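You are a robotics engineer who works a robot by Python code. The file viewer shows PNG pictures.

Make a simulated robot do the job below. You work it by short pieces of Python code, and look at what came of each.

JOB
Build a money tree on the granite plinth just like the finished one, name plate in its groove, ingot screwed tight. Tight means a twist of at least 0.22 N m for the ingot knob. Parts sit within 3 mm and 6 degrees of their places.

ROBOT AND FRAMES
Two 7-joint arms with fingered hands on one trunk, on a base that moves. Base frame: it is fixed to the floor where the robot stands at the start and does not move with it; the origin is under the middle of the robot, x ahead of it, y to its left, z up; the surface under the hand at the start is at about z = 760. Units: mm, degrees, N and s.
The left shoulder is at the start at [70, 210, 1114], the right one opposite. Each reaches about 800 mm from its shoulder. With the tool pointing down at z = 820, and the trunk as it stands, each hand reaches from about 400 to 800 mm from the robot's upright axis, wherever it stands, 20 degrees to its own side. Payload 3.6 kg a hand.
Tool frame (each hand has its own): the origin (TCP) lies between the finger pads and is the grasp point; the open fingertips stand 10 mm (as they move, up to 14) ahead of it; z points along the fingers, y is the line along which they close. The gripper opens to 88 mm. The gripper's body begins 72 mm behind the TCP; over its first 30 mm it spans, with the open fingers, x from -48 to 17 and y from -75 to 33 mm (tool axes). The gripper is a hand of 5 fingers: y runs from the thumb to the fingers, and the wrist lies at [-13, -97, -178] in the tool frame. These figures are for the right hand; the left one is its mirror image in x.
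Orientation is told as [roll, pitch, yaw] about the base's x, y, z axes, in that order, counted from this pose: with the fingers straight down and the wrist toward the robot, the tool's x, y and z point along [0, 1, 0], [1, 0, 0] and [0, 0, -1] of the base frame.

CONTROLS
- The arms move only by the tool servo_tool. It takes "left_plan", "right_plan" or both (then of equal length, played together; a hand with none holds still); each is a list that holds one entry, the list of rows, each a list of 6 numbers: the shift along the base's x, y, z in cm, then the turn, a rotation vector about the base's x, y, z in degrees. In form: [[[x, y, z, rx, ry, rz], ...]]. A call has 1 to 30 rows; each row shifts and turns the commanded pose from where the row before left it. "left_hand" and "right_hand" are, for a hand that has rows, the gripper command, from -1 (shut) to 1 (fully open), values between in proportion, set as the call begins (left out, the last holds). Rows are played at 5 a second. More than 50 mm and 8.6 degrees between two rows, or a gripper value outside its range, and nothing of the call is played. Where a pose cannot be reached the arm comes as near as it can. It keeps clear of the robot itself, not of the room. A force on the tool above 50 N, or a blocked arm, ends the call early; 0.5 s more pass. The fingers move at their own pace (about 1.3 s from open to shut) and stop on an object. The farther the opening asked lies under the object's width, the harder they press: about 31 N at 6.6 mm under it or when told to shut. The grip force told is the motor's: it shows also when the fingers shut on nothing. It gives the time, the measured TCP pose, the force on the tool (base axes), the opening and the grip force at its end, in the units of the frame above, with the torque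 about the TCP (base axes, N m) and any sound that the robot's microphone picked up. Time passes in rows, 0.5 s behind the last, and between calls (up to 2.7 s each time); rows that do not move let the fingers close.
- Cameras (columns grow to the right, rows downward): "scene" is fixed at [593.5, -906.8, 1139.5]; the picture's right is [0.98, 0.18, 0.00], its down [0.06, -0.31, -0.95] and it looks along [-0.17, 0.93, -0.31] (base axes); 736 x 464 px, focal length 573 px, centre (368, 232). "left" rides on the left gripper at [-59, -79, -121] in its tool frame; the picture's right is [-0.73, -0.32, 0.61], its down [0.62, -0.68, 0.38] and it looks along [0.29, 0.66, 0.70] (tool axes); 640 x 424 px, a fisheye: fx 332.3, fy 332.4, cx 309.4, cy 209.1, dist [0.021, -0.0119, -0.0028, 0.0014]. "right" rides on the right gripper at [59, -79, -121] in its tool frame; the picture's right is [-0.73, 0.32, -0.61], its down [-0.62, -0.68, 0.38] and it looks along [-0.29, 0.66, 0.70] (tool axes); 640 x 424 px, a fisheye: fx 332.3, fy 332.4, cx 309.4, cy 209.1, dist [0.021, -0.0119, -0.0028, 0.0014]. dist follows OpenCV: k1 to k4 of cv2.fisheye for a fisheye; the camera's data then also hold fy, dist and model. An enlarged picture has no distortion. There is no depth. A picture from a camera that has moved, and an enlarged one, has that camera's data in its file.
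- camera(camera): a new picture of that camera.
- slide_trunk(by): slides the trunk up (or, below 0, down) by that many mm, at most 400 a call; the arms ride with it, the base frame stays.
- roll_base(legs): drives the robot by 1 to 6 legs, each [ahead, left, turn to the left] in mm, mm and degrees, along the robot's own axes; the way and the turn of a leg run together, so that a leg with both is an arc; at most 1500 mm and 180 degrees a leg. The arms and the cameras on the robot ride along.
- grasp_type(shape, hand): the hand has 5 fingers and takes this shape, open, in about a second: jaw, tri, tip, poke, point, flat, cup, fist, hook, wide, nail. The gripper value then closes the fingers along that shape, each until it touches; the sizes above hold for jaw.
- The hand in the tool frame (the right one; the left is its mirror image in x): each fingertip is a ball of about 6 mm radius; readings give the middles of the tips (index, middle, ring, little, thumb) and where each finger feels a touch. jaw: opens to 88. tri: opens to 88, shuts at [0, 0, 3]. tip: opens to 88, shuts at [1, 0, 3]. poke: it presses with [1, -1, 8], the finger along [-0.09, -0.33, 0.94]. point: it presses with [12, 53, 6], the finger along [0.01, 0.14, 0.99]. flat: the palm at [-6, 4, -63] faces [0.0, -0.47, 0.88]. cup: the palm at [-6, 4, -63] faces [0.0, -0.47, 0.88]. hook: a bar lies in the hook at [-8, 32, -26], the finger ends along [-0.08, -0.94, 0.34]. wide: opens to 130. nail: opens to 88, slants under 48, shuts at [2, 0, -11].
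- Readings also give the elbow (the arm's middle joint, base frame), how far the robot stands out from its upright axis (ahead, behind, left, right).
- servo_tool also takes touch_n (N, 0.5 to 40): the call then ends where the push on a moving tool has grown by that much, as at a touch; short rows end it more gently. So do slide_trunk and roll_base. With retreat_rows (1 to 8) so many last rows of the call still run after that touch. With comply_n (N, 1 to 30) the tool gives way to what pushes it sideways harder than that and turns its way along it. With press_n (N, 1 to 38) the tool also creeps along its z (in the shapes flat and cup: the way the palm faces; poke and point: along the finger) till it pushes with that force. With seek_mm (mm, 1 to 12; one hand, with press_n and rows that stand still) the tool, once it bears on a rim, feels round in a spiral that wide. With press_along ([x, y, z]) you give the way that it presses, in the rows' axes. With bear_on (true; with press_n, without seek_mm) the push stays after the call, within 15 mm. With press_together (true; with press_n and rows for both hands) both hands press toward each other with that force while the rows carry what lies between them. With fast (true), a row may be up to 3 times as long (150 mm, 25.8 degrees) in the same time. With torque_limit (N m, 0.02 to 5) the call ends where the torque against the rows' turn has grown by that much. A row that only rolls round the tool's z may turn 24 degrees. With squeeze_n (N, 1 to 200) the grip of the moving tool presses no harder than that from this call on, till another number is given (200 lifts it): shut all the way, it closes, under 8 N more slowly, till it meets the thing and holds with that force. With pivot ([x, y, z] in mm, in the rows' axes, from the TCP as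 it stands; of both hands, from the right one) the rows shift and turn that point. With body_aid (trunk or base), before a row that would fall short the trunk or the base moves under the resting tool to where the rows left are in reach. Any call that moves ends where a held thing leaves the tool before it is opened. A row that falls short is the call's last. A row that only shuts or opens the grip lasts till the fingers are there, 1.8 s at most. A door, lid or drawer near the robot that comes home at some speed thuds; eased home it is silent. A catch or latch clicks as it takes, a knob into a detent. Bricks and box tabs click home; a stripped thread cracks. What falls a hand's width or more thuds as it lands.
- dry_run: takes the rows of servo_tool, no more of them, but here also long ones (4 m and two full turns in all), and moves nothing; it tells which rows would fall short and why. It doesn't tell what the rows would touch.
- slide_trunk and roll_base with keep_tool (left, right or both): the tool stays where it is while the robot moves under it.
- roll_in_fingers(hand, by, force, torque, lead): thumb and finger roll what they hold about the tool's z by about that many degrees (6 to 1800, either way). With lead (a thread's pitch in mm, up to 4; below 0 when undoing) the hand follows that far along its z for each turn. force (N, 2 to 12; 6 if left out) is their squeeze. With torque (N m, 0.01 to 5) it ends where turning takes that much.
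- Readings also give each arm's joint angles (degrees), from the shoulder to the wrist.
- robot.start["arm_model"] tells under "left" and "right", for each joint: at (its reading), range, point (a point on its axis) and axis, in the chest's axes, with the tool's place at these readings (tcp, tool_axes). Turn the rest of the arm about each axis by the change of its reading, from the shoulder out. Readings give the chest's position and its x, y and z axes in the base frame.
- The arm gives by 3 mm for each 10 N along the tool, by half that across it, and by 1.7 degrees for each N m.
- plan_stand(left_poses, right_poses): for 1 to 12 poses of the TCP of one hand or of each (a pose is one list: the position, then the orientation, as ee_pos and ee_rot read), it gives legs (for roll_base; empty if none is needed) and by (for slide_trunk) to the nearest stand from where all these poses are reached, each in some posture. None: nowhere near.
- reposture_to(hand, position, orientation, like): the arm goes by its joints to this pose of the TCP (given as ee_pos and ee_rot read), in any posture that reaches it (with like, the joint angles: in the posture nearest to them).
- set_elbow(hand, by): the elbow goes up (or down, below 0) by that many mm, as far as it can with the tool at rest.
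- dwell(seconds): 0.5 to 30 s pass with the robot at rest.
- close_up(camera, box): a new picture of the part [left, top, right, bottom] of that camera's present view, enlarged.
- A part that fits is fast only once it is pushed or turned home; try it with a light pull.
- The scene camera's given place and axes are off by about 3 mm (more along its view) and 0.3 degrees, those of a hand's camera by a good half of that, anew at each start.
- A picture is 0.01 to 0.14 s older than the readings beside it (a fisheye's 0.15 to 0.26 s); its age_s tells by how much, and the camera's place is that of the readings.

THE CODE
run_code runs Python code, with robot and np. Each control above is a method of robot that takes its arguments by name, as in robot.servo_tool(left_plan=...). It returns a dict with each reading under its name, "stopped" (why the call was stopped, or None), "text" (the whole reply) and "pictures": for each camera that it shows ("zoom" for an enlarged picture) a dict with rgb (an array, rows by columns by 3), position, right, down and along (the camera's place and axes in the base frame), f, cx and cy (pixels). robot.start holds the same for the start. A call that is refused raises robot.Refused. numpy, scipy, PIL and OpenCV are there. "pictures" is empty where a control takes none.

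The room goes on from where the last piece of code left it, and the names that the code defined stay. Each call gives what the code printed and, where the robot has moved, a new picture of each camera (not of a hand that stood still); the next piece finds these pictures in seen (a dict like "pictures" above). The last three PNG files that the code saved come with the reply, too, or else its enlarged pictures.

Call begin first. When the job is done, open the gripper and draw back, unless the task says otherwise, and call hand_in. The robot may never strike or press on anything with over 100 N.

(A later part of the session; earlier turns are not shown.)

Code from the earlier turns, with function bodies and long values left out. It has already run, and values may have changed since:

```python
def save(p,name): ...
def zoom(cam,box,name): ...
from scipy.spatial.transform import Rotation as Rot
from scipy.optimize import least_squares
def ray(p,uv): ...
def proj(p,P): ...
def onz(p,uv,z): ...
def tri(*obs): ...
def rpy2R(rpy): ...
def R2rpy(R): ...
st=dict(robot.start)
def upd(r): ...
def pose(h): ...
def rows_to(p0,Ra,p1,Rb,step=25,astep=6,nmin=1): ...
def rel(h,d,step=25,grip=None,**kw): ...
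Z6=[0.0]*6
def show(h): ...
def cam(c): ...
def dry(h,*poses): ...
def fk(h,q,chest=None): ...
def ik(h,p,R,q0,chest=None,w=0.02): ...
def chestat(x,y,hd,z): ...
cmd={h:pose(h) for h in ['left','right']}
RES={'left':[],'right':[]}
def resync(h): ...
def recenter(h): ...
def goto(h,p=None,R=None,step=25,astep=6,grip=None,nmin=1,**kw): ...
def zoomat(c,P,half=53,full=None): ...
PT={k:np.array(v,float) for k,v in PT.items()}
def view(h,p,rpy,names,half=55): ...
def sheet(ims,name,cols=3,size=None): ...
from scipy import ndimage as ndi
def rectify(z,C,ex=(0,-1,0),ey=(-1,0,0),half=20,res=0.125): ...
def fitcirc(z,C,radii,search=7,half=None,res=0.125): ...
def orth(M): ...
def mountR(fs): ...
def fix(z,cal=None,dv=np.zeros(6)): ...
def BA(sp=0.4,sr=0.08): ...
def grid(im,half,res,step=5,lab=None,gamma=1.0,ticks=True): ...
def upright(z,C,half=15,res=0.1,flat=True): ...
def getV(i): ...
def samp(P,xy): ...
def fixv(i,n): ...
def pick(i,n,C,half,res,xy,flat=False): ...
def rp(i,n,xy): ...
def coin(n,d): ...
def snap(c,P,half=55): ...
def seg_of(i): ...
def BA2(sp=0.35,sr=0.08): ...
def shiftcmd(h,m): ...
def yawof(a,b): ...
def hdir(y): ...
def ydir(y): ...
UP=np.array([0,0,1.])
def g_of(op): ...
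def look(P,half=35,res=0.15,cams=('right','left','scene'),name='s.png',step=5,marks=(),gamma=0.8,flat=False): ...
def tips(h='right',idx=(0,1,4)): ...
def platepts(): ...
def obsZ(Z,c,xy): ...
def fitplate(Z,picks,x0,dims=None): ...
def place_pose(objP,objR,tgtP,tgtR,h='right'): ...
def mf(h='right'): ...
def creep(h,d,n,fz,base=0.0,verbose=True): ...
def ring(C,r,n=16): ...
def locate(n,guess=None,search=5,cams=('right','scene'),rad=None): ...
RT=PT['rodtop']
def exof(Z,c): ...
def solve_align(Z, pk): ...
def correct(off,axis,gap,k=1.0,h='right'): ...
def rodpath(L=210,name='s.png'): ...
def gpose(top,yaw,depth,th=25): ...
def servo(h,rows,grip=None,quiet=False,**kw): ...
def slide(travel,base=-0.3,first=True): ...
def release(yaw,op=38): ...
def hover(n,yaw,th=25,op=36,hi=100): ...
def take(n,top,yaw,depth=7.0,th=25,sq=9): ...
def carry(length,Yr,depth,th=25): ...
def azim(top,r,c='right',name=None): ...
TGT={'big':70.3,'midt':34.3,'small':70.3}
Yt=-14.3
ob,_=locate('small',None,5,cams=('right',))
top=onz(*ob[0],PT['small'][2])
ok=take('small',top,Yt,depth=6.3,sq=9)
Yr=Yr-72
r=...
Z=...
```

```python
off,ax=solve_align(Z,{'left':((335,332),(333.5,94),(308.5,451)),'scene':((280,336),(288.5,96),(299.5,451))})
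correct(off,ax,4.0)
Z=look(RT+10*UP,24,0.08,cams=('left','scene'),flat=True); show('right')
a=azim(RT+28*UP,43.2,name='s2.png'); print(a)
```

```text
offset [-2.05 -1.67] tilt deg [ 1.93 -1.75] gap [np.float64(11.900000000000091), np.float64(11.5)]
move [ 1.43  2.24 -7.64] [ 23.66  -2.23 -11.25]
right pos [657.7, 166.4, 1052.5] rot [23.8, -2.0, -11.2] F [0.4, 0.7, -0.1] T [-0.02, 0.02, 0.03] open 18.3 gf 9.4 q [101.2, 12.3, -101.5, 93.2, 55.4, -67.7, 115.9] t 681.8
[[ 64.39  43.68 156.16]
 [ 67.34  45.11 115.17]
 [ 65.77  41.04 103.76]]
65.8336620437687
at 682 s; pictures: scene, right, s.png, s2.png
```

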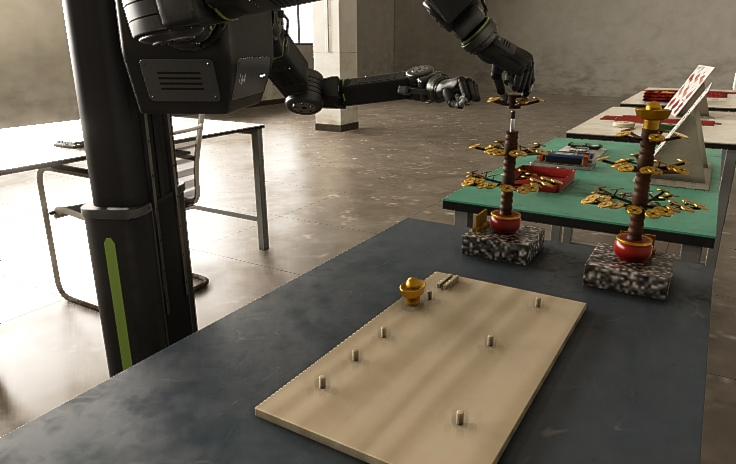

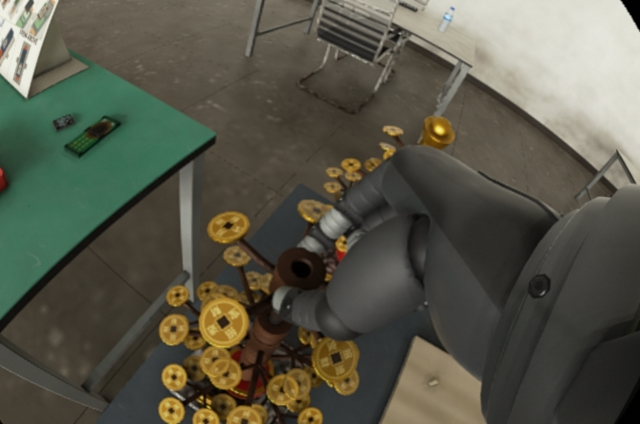

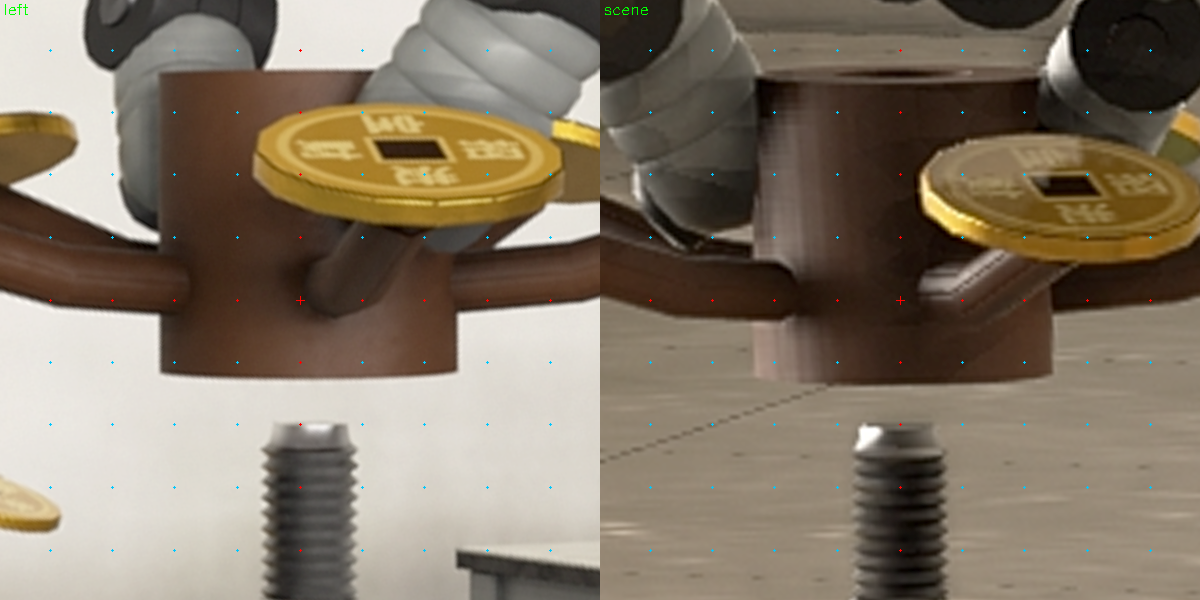

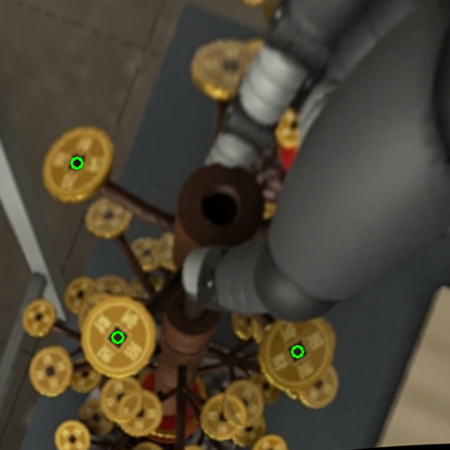

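```python
z0=cmd['right'][0][2]
r=rel('right',[0,0,-26],step=1.5,touch_n=2.5); upd(robot.dwell(seconds=0.5)); print(cmd['right'][0],mf())
if not r['stopped']:
    p,R=cmd['right']; C=p+1.4*hdir(Yr)-1.8*ydir(Yr)
    p1,R1=place_pose(C,np.eye(3),C,Rot.from_euler('z',5.5,degrees=True).as_matrix()); goto('right',p1,R1,astep=1.5); Yr+=5.5
    ok=slide(41.3-26,base=-0.3,first=False); print(ok,z0-cmd['right'][0][2])
Z=look(cmd['right'][0]-8*UP,36,0.14,flat=True,step=10,gamma=0.7)
a=azim([RT[0],RT[1],1016.3],43.2,name='s2.png'); print(a)
```

```text
[ 659.77  167.03 1026.04] [ 0.19 -0.22 -0.38]
[ 659.92  167.18 1014.74] [-0.03 -0.03 -0.41]
0 [ 659.92  167.18 1013.74] [-0.02 -0.08 -0.73] [0.03, 0.0, -0.01]
1 [ 659.92  167.18 1012.74] [-0.11  0.29 -0.61] [-0.01, 0.01, 0.0]
2 [ 659.92  167.18 1011.74] [ 0.56  0.43 -0.37] [0.01, -0.03, 0.01]
3 [ 659.92  167.18 1010.74] [-0.11 -0.06  0.09] [-0.01, -0.03, 0.02]
4 [ 659.92  167.18 1009.74] [ 0.44 -0.15  1.53] [0.04, -0.01, 0.0]
True 42.299999999998136
[[ 68.85  43.36 142.19]
 [ 71.86  45.38 100.74]
 [ 70.03  40.88  96.18]
 [ 40.86  38.93  35.2 ]]
67.39277858592847
at 696 s; pictures: scene, right, s.png, s2.png
```

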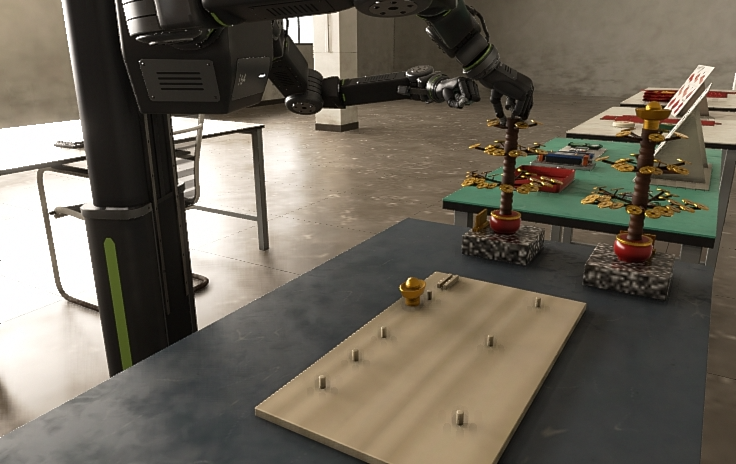

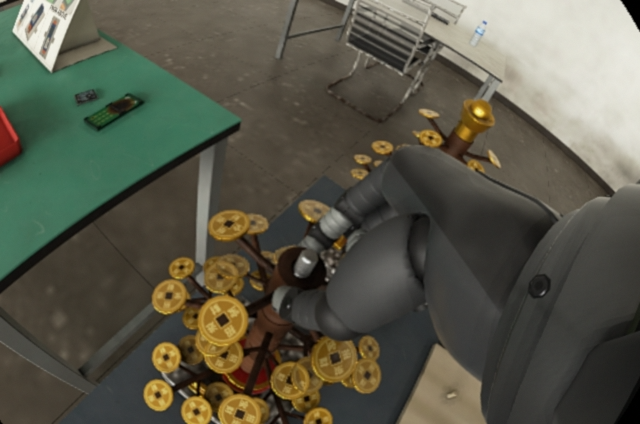

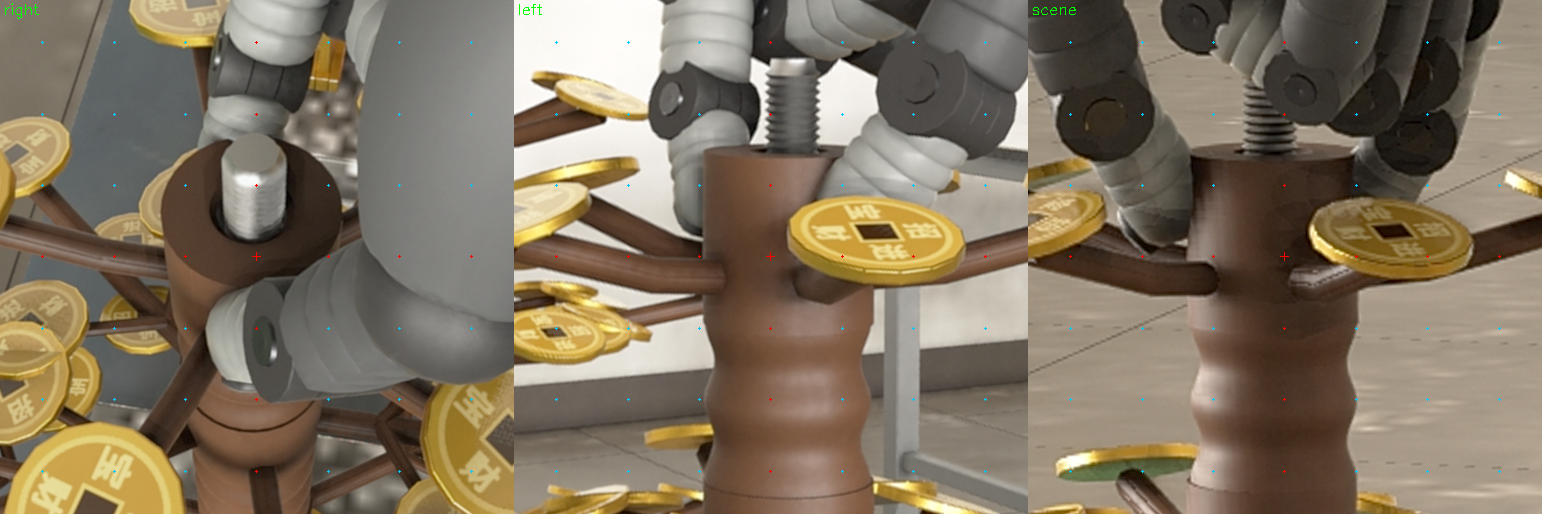

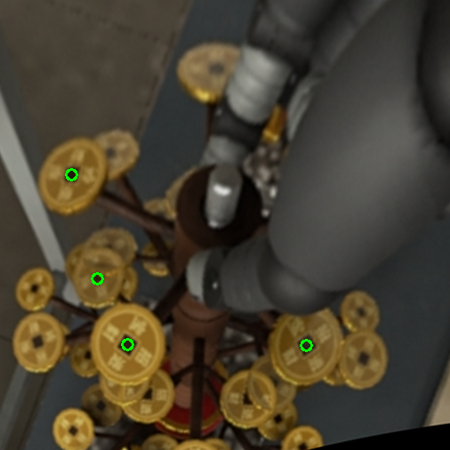

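```python
release(Yr,32)
goto('right',[600,20,1080],rpy2R([15,0,0]),step=14,astep=4)
upd(robot.dwell(seconds=0.5)); print(azim([RT[0],RT[1],1016.3],43.2))
P=np.array([RT[0],RT[1],1045.])
def sweep(h,ch,yaws,q0):
    out=[]; q=q0
    for y in yaws:
        q,e,m=ik(h,P,rpy2R([0,0,y]),q,chestat(*ch)); out.append((y,round(e),round(m.min()),m.argmin()+1,q.round()))
    return out
q0=np.array([100,30,-95,90,80,-50,50.])
for ch in [(90,33,5,1390),(170,183,5,1390),(170,183,20,1390),(200,250,10,1350),(200,250,10,1400)]:
    a=sweep('right',ch,range(20,-101,-20),q0)[::-1]+sweep('right',ch,range(40,161,20),q0)
    print(ch,' '.join('%d:e%d,m%d(j%d)'%t[:4] for t in a))
```

```text
right pos [653.4, 113.0, 1054.7] rot [23.6, -2.3, -5.6] F [0.5, -0.8, 0.3] T [0.0, 0.0, 0.02] open 32.9 gf 0.0 q [101.6, 23.7, -102.0, 102.7, 54.9, -62.8, 109.7] t 702.6
[[  4.91  42.18 117.72]
 [  3.84  42.97 106.58]
 [  6.39  42.68  75.42]
 [  4.56  43.57  41.39]]
4.924483234982022
(90, 33, 5, 1390) -100:e57,m0(j2) -80:e41,m0(j2) -60:e20,m0(j2) -40:e0,m2(j2) -20:e0,m10(j6) 0:e0,m16(j6) 20:e0,m24(j6) 40:e0,m32(j2) 60:e0,m32(j2) 80:e0,m28(j2) 100:e0,m19(j2) 120:e15,m8(j6) 140:e34,m1(j6) 160:e51,m0(j6)
(170, 183, 5, 1390) -100:e0,m1(j6) -80:e0,m4(j3) -60:e0,m7(j3) -40:e0,m9(j6) -20:e0,m10(j6) 0:e0,m12(j6) 20:e0,m19(j6) 40:e0,m29(j6) 60:e0,m35(j6) 80:e0,m34(j6) 100:e0,m28(j6) 120:e0,m20(j6) 140:e0,m10(j6) 160:e0,m2(j6)
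(170, 183, 20, 1390) -100:e14,m0(j3) -80:e2,m0(j7) -60:e0,m3(j3) -40:e0,m5(j3) -20:e0,m6(j6) 0:e0,m7(j6) 20:e0,m15(j6) 40:e0,m22(j4) 60:e0,m27(j4) 80:e0,m34(j4) 100:e0,m32(j6) 120:e0,m23(j6) 140:e0,m15(j6) 160:e0,m8(j6)
(200, 250, 10, 1350) -100:e11,m0(j3) -80:e0,m0(j7) -60:e0,m3(j3) -40:e0,m4(j3) -20:e0,m7(j6) 0:e0,m8(j6) 20:e0,m14(j4) 40:e0,m17(j4) 60:e0,m22(j4) 80:e0,m30(j4) 100:e0,m28(j6) 120:e0,m20(j6) 140:e0,m12(j6) 160:e0,m6(j6)
(200, 250, 10, 1400) -100:e15,m0(j3) -80:e5,m0(j7) -60:e0,m3(j3) -40:e0,m5(j3) -20:e0,m5(j6) 0:e0,m8(j6) 20:e0,m19(j6) 40:e0,m22(j4) 60:e0,m28(j4) 80:e0,m35(j4) 100:e0,m30(j6) 120:e0,m22(j6) 140:e0,m14(j6) 160:e0,m8(j6)
at 705 s; pictures: scene, right
```

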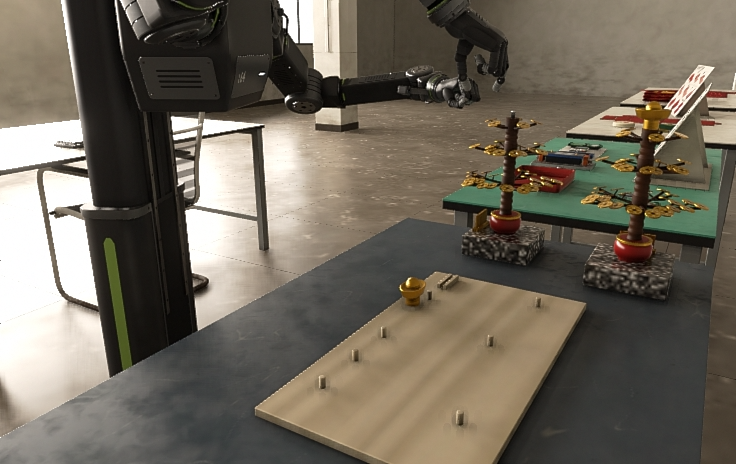

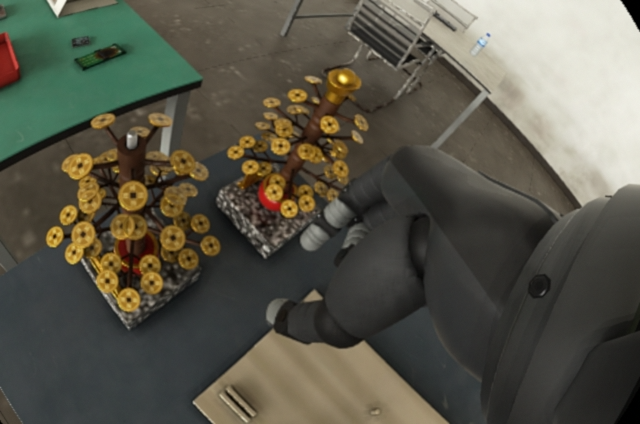

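```python
goto('right',[560,-60,1050],rpy2R([10,0,-5]),step=14)
r=upd(robot.slide_trunk(by=170,keep_tool='both')); print(r['stopped']); show('right'); show('left'); print(st['chest position'],st['trunk travel left (down, up)'],cmd['right'][0],cmd['left'][0])
upd(robot.grasp_type(shape='tri',hand='right')); servo('right',[Z6],grip=g_of(52))
goto('right',[490,-150,900],rpy2R([0,0,-15]),step=14); upd(robot.dwell(seconds=0.5)); show('right'); print(np.array(RES['right'])[-2:])
IR=PT['irim']; ims=[]
for c in ['right','scene','left']:
    z=snap(c,IR,{'right':75,'scene':39,'left':53}[c])
    im,P=rectify(fix(z),IR,half=35,res=0.14); ims.append(grid(im,35,0.14,5,lab=c))
sheet(ims,'s.png')
ims=[]
for c in ['scene','left']:
    z=snap(c,IR-8*UP,{'scene':39,'left':53}[c]); im,P,ex=upright(z,IR-8*UP,32,0.11,flat=True); ims.append(grid(im,32,0.11,5,lab=c))
sheet(ims,'s2.png',cols=2)
```

```text
None
right pos [557.8, -61.0, 1050.8] rot [10.0, 0.2, -4.8] F [0.1, 0.5, -0.2] T [0.0, 0.03, 0.0] open 32.9 gf 0.0 q [91.9, 46.6, -123.0, 126.3, 28.4, -64.1, 116.1] t 710.3
left pos [575.2, 362.5, 1003.4] rot [-15.4, -44.9, -35.6] F [0.0, -0.8, -1.3] T [-0.05, 0.0, -0.03] open 0.2 gf 0.0 q [7.6, 39.2, -7.0, 71.2, 129.3, -58.9, -88.4] t 710.3
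[90.1, 33.6, 1368.6] [-905.0, 35.0] [ 560.  -60. 1050.] [ 575.36  363.19 1003.42]
right pos [488.4, -151.0, 901.6] rot [0.0, 0.2, -14.7] F [0.0, -0.3, 0.0] T [0.01, 0.0, 0.02] open 50.8 gf 0.1 q [65.6, 49.0, -125.3, 117.6, 6.5, -73.0, 125.6] t 717.2
[[-1.3  -0.7   3.1   0.12  0.19  0.2 ]
 [-1.6  -0.7   2.1   0.05  0.19  0.3 ]]
at 717 s; pictures: scene, right, s.png, s2.png
```

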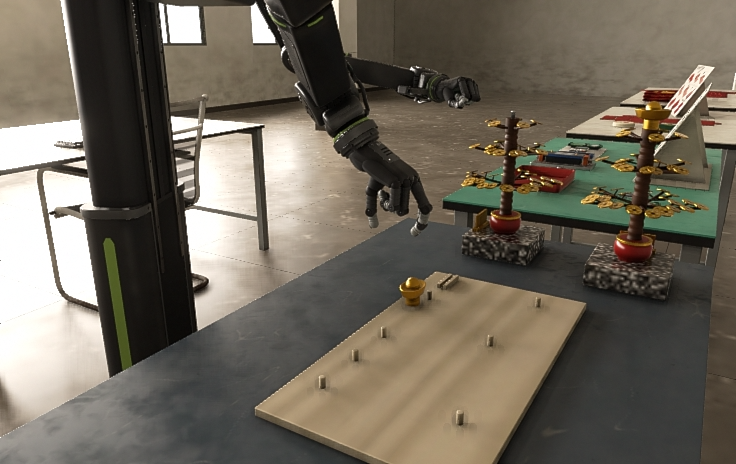

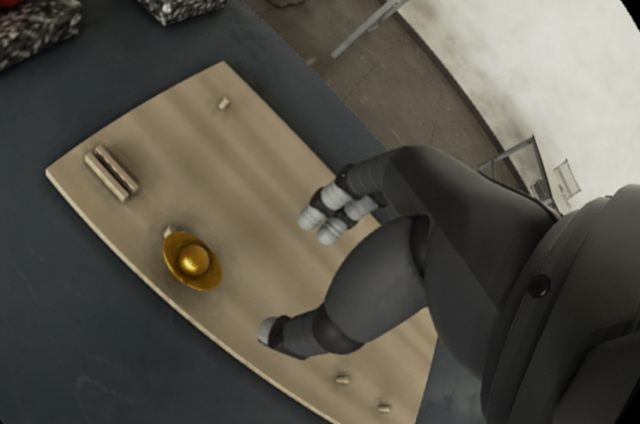

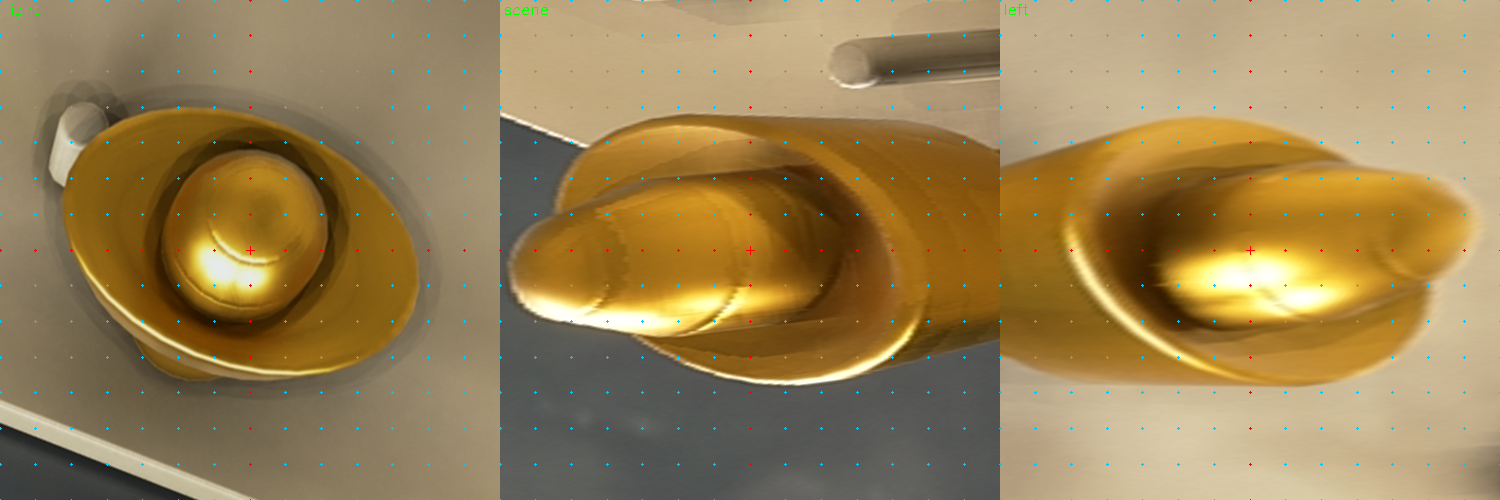

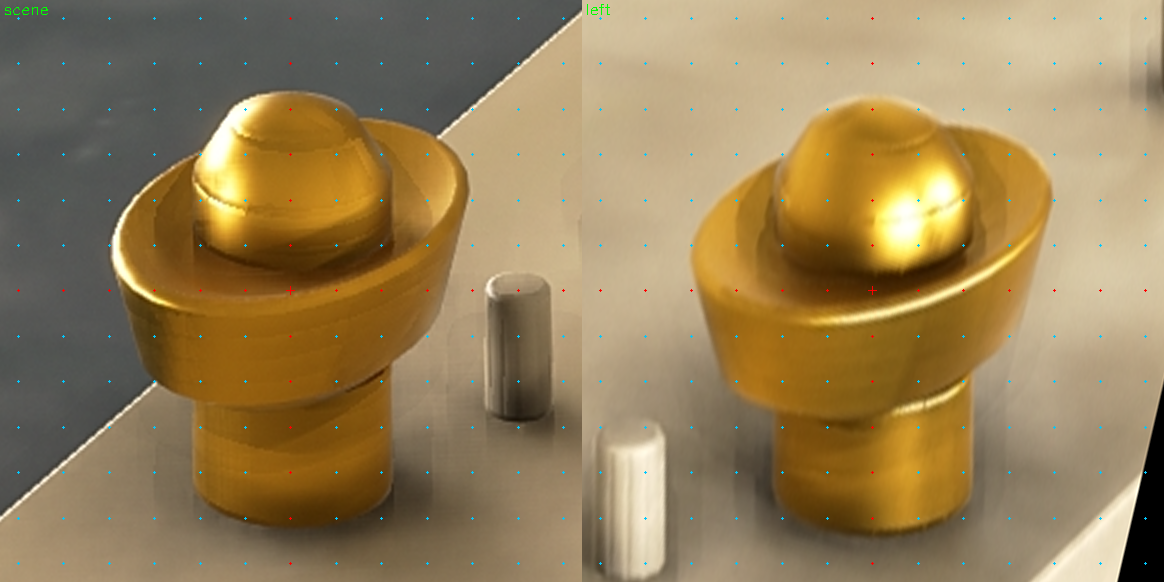

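```python
pts=np.array([(63,208),(75,158),(115,122),(190,107),(260,116),(330,145),(390,200),(419,275),(405,328),(350,364),(270,373),(190,356),(120,312),(78,262)],float)
W=np.c_[-(pts[:,1]-249.5)*0.14,-(pts[:,0]-249.5)*0.14]
def efit(W,x0):
    def f(x):
        c,s=np.cos(np.radians(x[2])),np.sin(np.radians(x[2])); d=W-x[:2]; u=d@[c,s]; v=d@[-s,c]; return (np.hypot(u/x[3],v/x[4])-1)*20
    s=least_squares(f,x0); return s.x,np.abs(s.fun).max()
e,err=efit(W,[0,0,-21,18,26]); print(e,err); YI=e[2]
shiftcmd('right',np.array([-1.6,-0.9,1.8,0.05,0.15,0.2]))
GI=IR+0.8*ydir(YI)-(5.5-2.8)*UP
print(dry('right',(GI+30*UP,rpy2R([0,0,YI])),(GI,rpy2R([0,0,YI])),(GI+100*UP,rpy2R([0,0,YI])),([560,0,1090],rpy2R([0,0,20])),(RT+50*UP,rpy2R([0,0,95])),(RT+20*UP,rpy2R([0,0,95])),(RT+20*UP,rpy2R([0,0,-10])))['text'][:300])
goto('right',GI+50*UP,rpy2R([0,0,YI]),step=10); goto('right',GI+22*UP,step=6,touch_n=2.5); show('right'); print(np.array(RES['right'])[-2:])
def rim(C,yaw,n=20): return [np.array(C)+e[3]*np.cos(a)*ydir(yaw)+e[4]*np.sin(a)*hdir(yaw) for a in np.linspace(0,2*np.pi,n,endpoint=False)]
Z=look(IR+5*UP,42,0.16,marks=rim(IR,YI)+tips(),step=100)
```

```text
[  1.26   1.23 -21.19  17.47  26.  ] 0.21433559771922628
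every row is in reach
right fingertips at the last pose, as now bent (base frame): [[689.0, 168.0, 1047.0], [688.0, 154.0, 1047.0], [648.0, 147.0, 1096.0], [645.0, 138.0, 1101.0], [626.0, 172.0, 1048.0]]
right pos [513.3, -124.0, 818.9] rot [0.0, 0.1, -21.1] F [0.1, -0.1, 0.5] T [0.02, -0.01, 0.0] open 50.8 gf 0.2 q [54.9, 35.1, -120.6, 94.8, 8.7, -69.0, 131.6] t 720.7
[[ 0.14  0.33  0.39  0.04  0.09  0.09]
 [-0.46  0.03  0.39  0.04  0.09  0.09]]
at 721 s; pictures: scene, right, s.png
```

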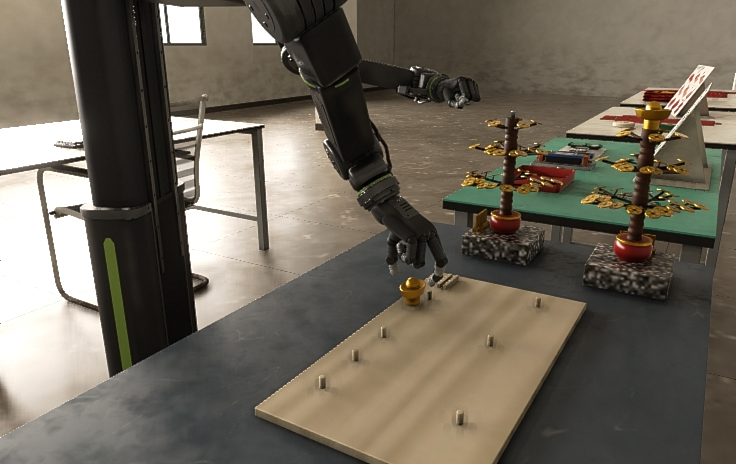

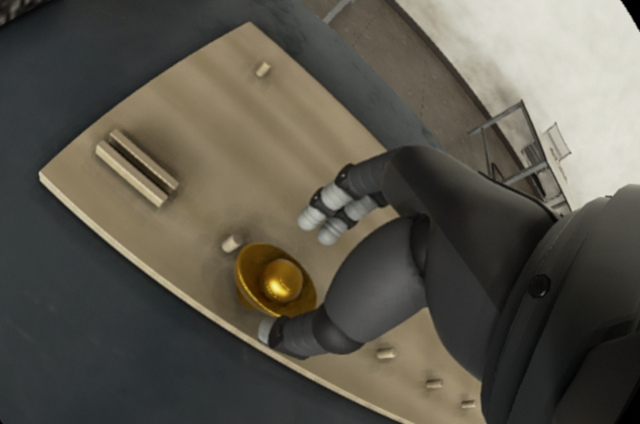

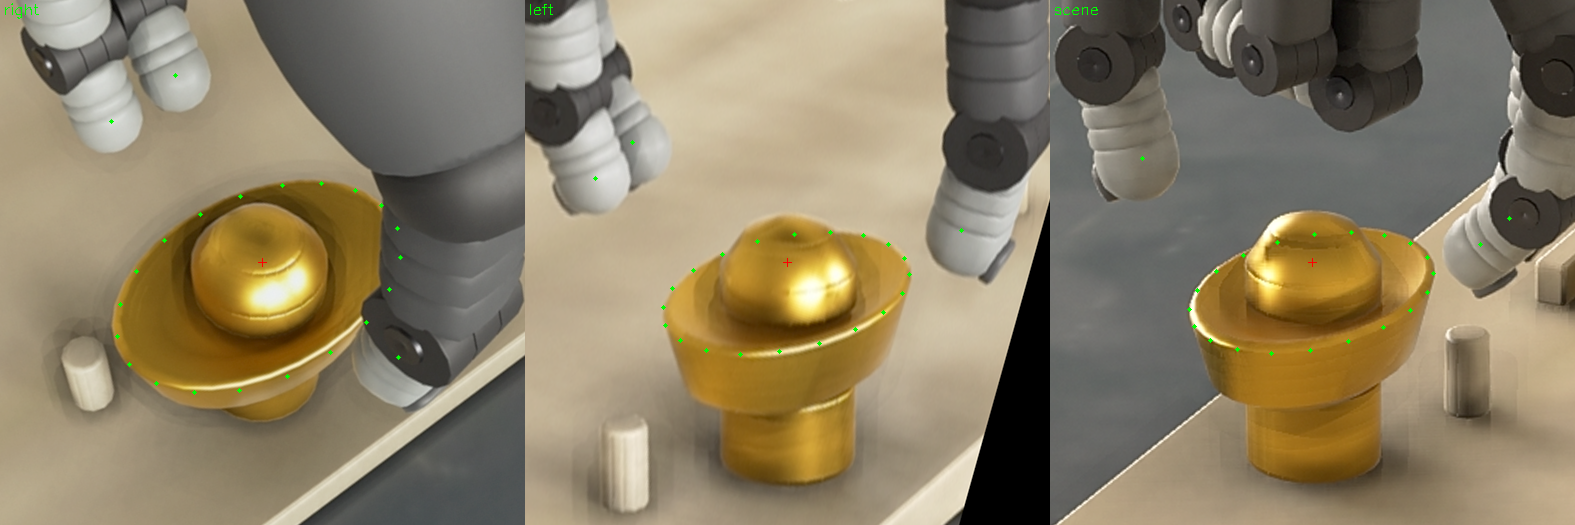

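```python
r=goto('right',GI,step=3,touch_n=2.0); show('right')
if not r['stopped']:
    servo('right',[Z6]*9,grip=-1,squeeze_n=9); show('right'); print(st['right_fingertips'],st.get('right_touch'),mf())
    Z=look(IR-5*UP,40,0.16,marks=rim(IR,YI)+tips(),step=100,name='s2.png')
    rel('right',[0,0,20],step=3); upd(robot.dwell(seconds=0.6)); print('lifted',mf(),st['right_fingertips'])
    rel('right',[0,0,80],step=10)
    goto('right',[540,-40,1090],rpy2R([0,0,20]),step=15,astep=4)
    Y0=90; G=RT+0.8*ydir(Y0)+(GI[2]-770.3+8)*UP; print(G)
    goto('right',G+25*UP,rpy2R([0,0,Y0]),step=12,astep=4); goto('right',G,step=5,touch_n=2.0); show('right')
    Z=look(RT+22*UP,36,0.1,cams=('left','scene'),flat=True); print(mf(),st['right_fingertips'])
```

```text
right pos [513.2, -124.3, 796.5] rot [0.0, 0.1, -21.1] F [-0.4, 0.2, 0.9] T [0.0, -0.01, 0.04] open 50.8 gf 0.0 q [53.1, 32.8, -121.4, 89.7, 8.0, -66.4, 133.2] t 723.3
right pos [513.2, -124.4, 796.2] rot [0.0, 0.1, -21.1] F [0.1, -0.4, 0.6] T [0.02, -0.03, -0.02] open 26.3 gf 8.9 q [53.1, 32.7, -121.4, 89.6, 7.9, -66.4, 133.2] t 726.5
[[6.9, 17.7, 3.0], [-7.7, 17.8, 3.4], [-21.8, -3.9, -55.2], [-31.1, -4.5, -59.2], [0.7, -21.4, 2.1]] [[7.2, 14.2, 2.0], [-7.0, 13.5, 2.1], None, None, [0.3, -18.0, 2.2]] [ 0.    0.01 -0.22]
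lifted [-0.04 -0.34 -0.61] [[6.9, 17.7, 3.0], [-6.8, 17.7, 3.1], [-21.8, -3.9, -55.2], [-31.2, -4.5, -59.1], [0.0, -21.9, 1.9]]
[ 657.77  166.87 1063.75]
right pos [657.5, 166.6, 1062.8] rot [0.0, 0.0, 90.3] F [0.0, 0.5, -1.9] T [0.0, -0.02, 0.02] open 27.2 gf 9.4 q [81.3, 5.6, -100.7, 54.3, 118.1, -47.7, -49.9] t 742.1
[-0.23  0.07 -0.5 ] [[5.5, 17.7, 3.3], [-6.3, 17.5, 2.4], [-21.8, -3.9, -55.2], [-31.2, -4.5, -59.1], [0.7, -22.0, 1.9]]
at 743 s; pictures: scene, right, s2.png, s.png
```

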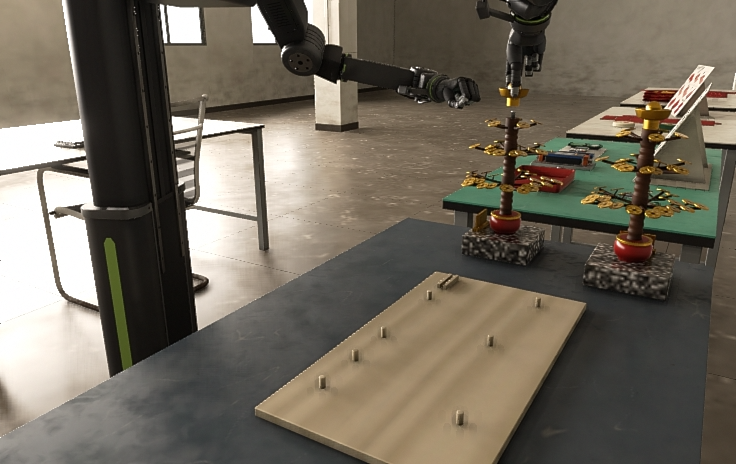

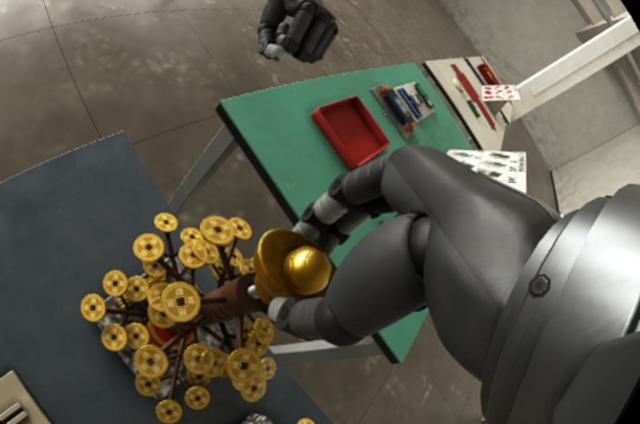

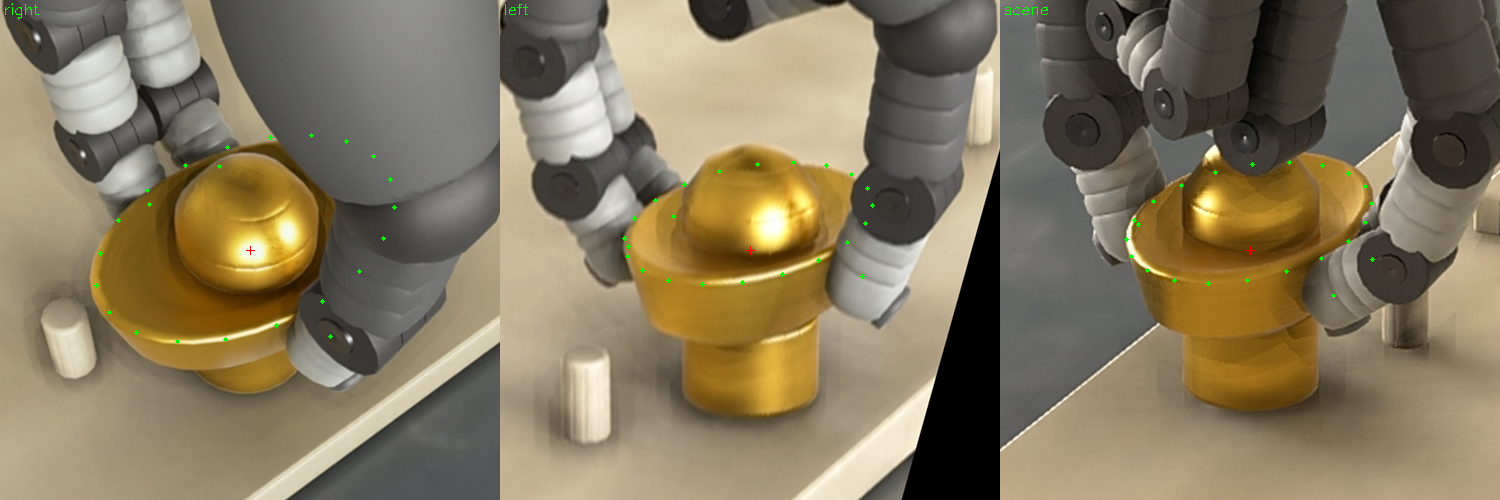

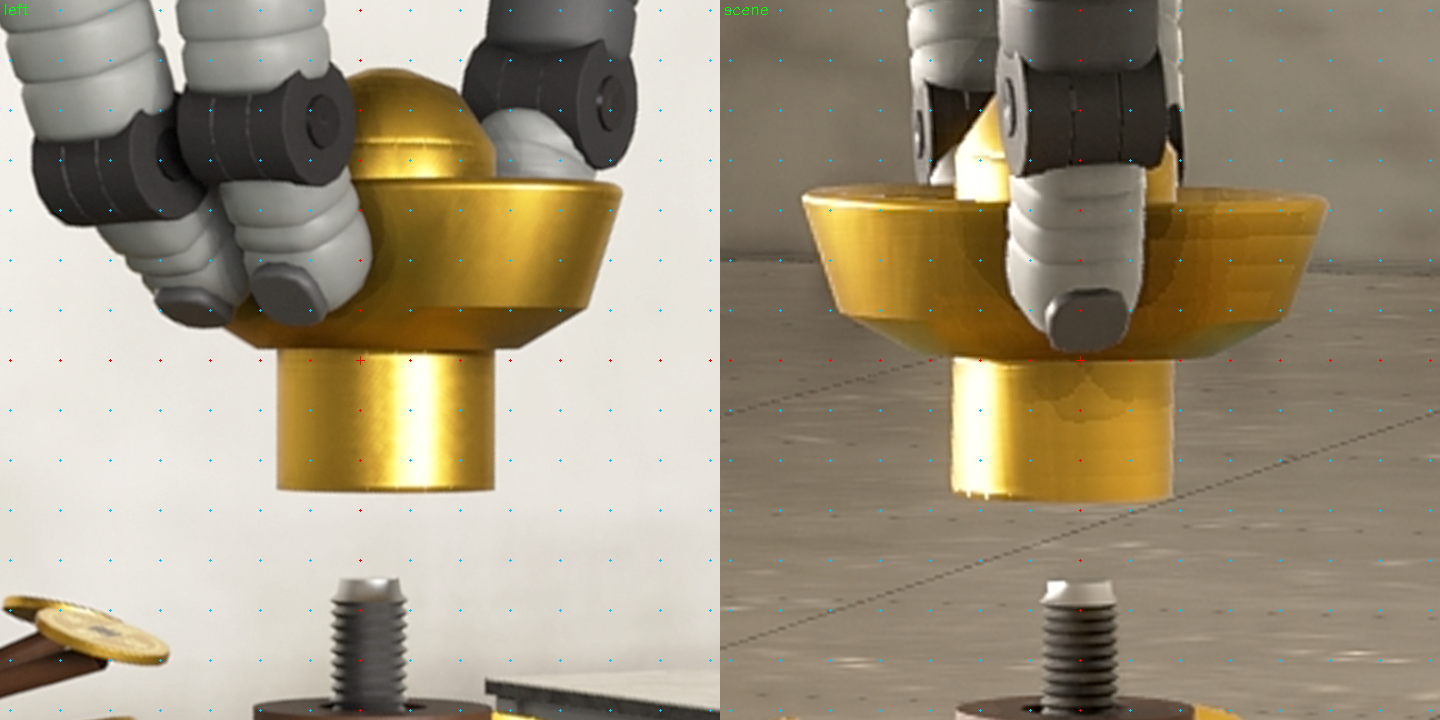

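```python
off,ax=solve_align(Z,{'left':((386,489),(386.5,180),(369.5,579)),'scene':((342,494),(345.5,198),(359.5,581))})
correct(off,ax,5.0)
def edges(row,bg,thr):
    d=np.linalg.norm(row-bg,axis=-1); m=d>thr; c=len(row)//2
    m=ndi.binary_closing(m,iterations=6); lab,n=ndi.label(m)
    if n==0: return np.nan,np.nan
    k=np.argmax(ndi.sum(m,lab,range(1,n+1)))+1; idx=np.where(lab==k)[0]; return idx[0]-0.5,idx[-1]+0.5
def neck(zb,rod=True,keep=None):
    # lateral offset of the ingot's neck from the rod's axis, and height of its underside
    A=[];b=[];zs=[];ims=[]
    for c in ['left','scene']:
        C=np.array([RT[0],RT[1],zb]); z=snap(c,C,53 if c=='left' else 39); im,P,ex=upright(z,C,18,0.06,flat=True); g=im.astype(float); n=len(g); c0=(n-1)/2; ims.append(im)
        r0,r1=int(c0-9/0.06),int(c0-5/0.06); row=g[r0:r1].mean(0); bg=(row[:25].mean(0)+row[-25:].mean(0))/2
        gold=row[:,0]-row[:,2]; l,r=edges(row,bg,32); cn=((l+r)/2-c0)*0.06
        A.append(ex[:2]); b.append(cn); 
        col=g[:,int((l+r)/2+7/0.06):int((l+r)/2+9.5/0.06)].mean(1); y=col[:,0]-col[:,2]; k=r1
        while k<n-1 and y[k]>0.55*y[r0:r1].mean()+0.45*(bg[0]-bg[2]): k+=1
        zs.append(zb-(k-c0)*0.06)
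        if c=='left' and rod:
            a0,a1=int(c0+(zb-1026)/0.06),int(c0+(zb-1021)/0.06); row=g[a0:a1].mean(0); l2,r2=edges(row[150:450],row[150:160].mean(0),70); ROFF['left']=((l2+r2)/2+150-c0)*0.06
        b[-1]-=ROFF[c]
        if abs((r-l)*0.06-22)>1.0: print('width?',c,(r-l)*0.06)
    if keep is not None: keep+=ims
    return np.linalg.solve(np.array(A),b),zs
ROFF={'left':0.9,'scene':0.0}
def yawto(y,C,astep=6,**kw):
    # turn about the upright axis through C (rows follow the circle)
    p,R=cmd['right']; y0=R2rpy(R)[2]; n=int(np.ceil(abs(y-y0)/astep)); rows=[]; dR=Rot.from_euler('z',(y-y0)/n,degrees=True).as_matrix()
    for i in range(n):
        q=C+dR@(p-C); rows.append(list(map(float,np.r_[(q-p)/10,0,0,(y-y0)/n]))); p=q
    return servo('right',rows,**kw)
upd(robot.dwell(seconds=0.5)); keep=[]; o,zs=neck(1034.5,keep=keep); print(90,o,zs,ROFF)
CA=cmd['right'][0]-1.8*ydir(90); P90=cmd['right'][0].copy(); R90=cmd['right'][1].copy(); print(P90,R2rpy(R90))
for y in [67.5,45,22.5,0,45,90,45,0,90]:
    yawto(y,CA); upd(robot.dwell(seconds=0.5)); o,zs=neck(1034.5,keep=keep); print(y,o,np.round(zs,2),round(ROFF['left'],2),st['right_joint angles'],st['chest position'][2])
sheet(keep[:10:2]+keep[1:10:2],'s.png',cols=5,size=300)
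```

```text
offset [-1.78 -0.44] tilt deg [ 0.62 -0.89] gap [np.float64(9.0), np.float64(8.700000000000045)]
move [ 1.5   0.84 -3.85] [-0.62  0.89 90.  ]
width? left 12.36
90 [0.16 5.71] [1039.51, 1033.15] {'left': np.float64(0.8999999999999999), 'scene': 0.0}
[ 659.28  167.71 1059.89] [-0.62  0.89 90.  ]
67.5 [-0.34 -1.1 ] [1035.07 1033.63] 0.96 [89.7, 7.0, -115.6, 67.2, 105.5, -30.2, -8.6] 1367.0
width? left 12.42
45 [0.89 6.29] [1039.51 1033.81] 0.96 [91.8, 5.9, -118.0, 74.4, 72.0, -33.6, 44.5] 1368.4
22.5 [-0.09 -0.54] [1034.53 1033.45] 0.87 [91.2, 2.8, -116.7, 76.1, 58.4, -48.7, 76.2] 1368.4
0 [ 0.46 -0.92] [1034.53 1033.21] 0.93 [87.4, -1.7, -112.4, 71.7, 55.0, -65.6, 94.2] 1371.7
45 [-0.53 -0.39] [1035.13 1033.39] 0.93 [88.9, 7.5, -113.1, 74.7, 69.1, -37.0, 43.1] 1369.0
90 [-0.11 -1.41] [1034.29 1033.45] 0.84 [77.8, 5.3, -94.2, 53.5, 109.1, -50.6, -47.4] 1368.7
45 [ 0.1  -0.91] [1035.01 1033.99] 0.96 [91.3, 6.2, -117.2, 74.4, 71.6, -34.3, 44.2] 1368.8
width? left 12.48
0 [0.1 5.6] [1039.51 1033.81] 0.84 [87.2, -1.4, -111.2, 72.1, 54.7, -66.8, 93.3] 1368.1
width? left 12.6
90 [0.82 5.58] [1039.51 1033.75] 0.84 [77.2, 5.2, -93.0, 53.2, 108.1, -51.3, -47.5] 1368.9
at 766 s; pictures: scene, right, s.png
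```

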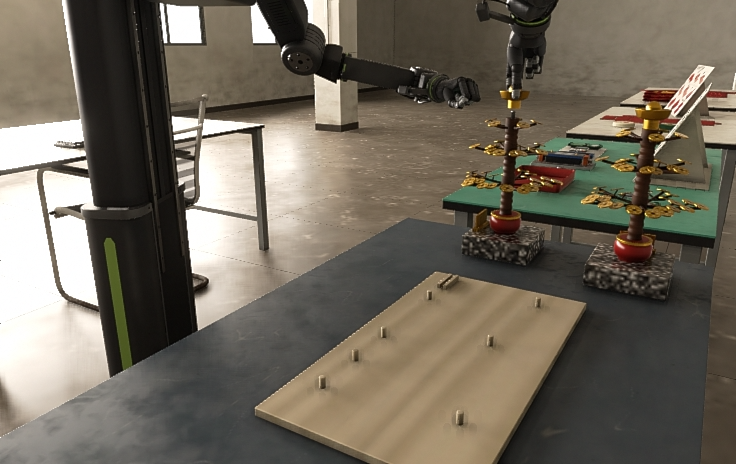

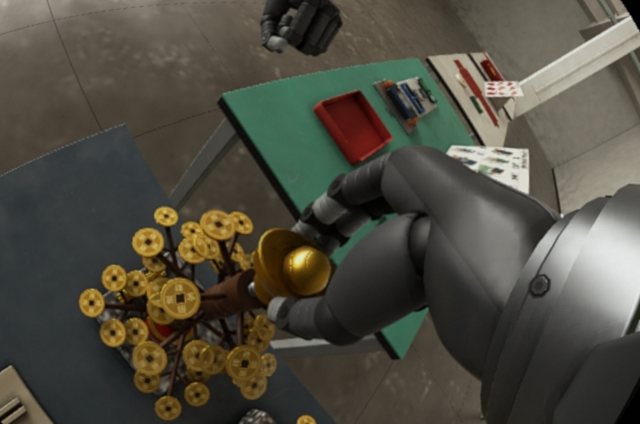

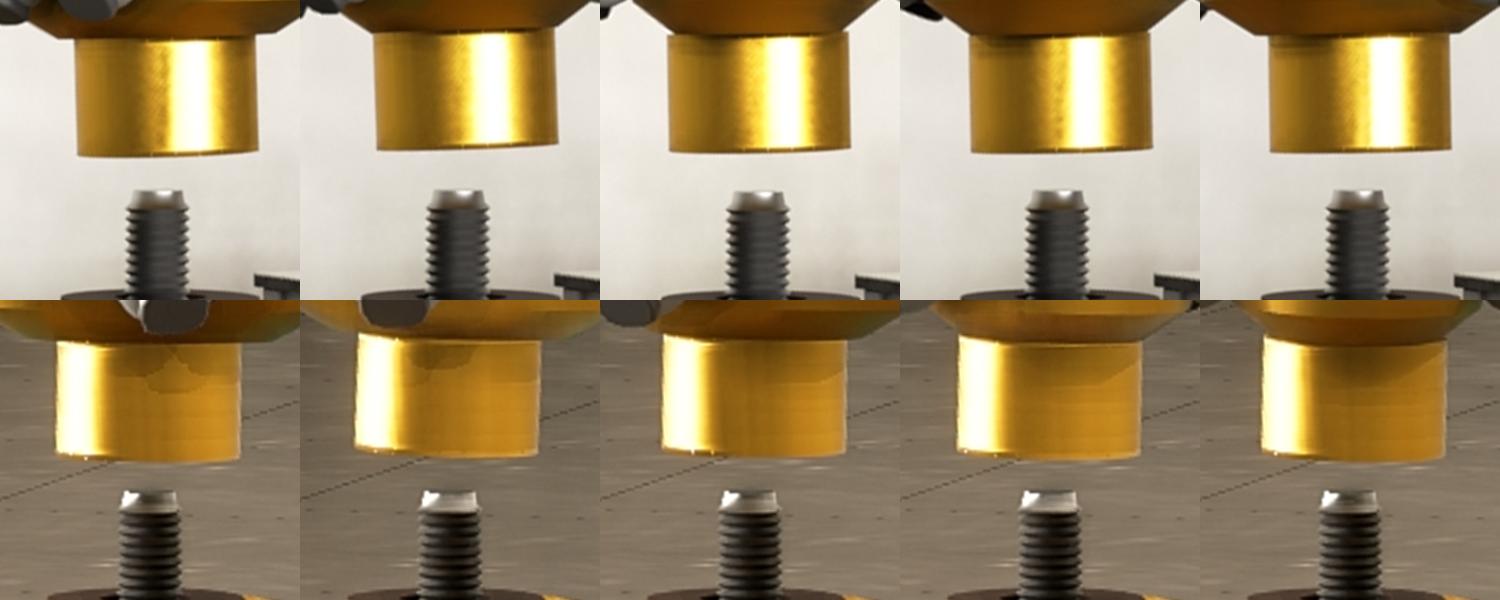

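```python
def edges(row,bg,thr):
    d=np.linalg.norm(row-bg,axis=-1); m=ndi.binary_opening(d>thr,iterations=4); idx=np.where(m)[0]
    return (idx[0]-0.5,idx[-1]+0.5) if len(idx) else (np.nan,np.nan)
rel('right',[0,0.9,-2]); CA=CA+[0,0.9,0]; upd(robot.dwell(seconds=0.5)); print(neck(1032.5))
Z=look(RT+18*UP,36,0.1,cams=('left','scene'),flat=True); print(mf(),st['right_fingertips'])
```

```text
(array([ 0.55, -0.33]), [1031.93, 1031.69])
[-0.13  0.09 -0.71] [[6.9, 17.7, 2.5], [-7.8, 18.0, 2.9], [-21.8, -3.9, -55.2], [-31.2, -4.5, -59.1], [-0.4, -21.2, 2.4]]
at 768 s; pictures: scene, s.png
```

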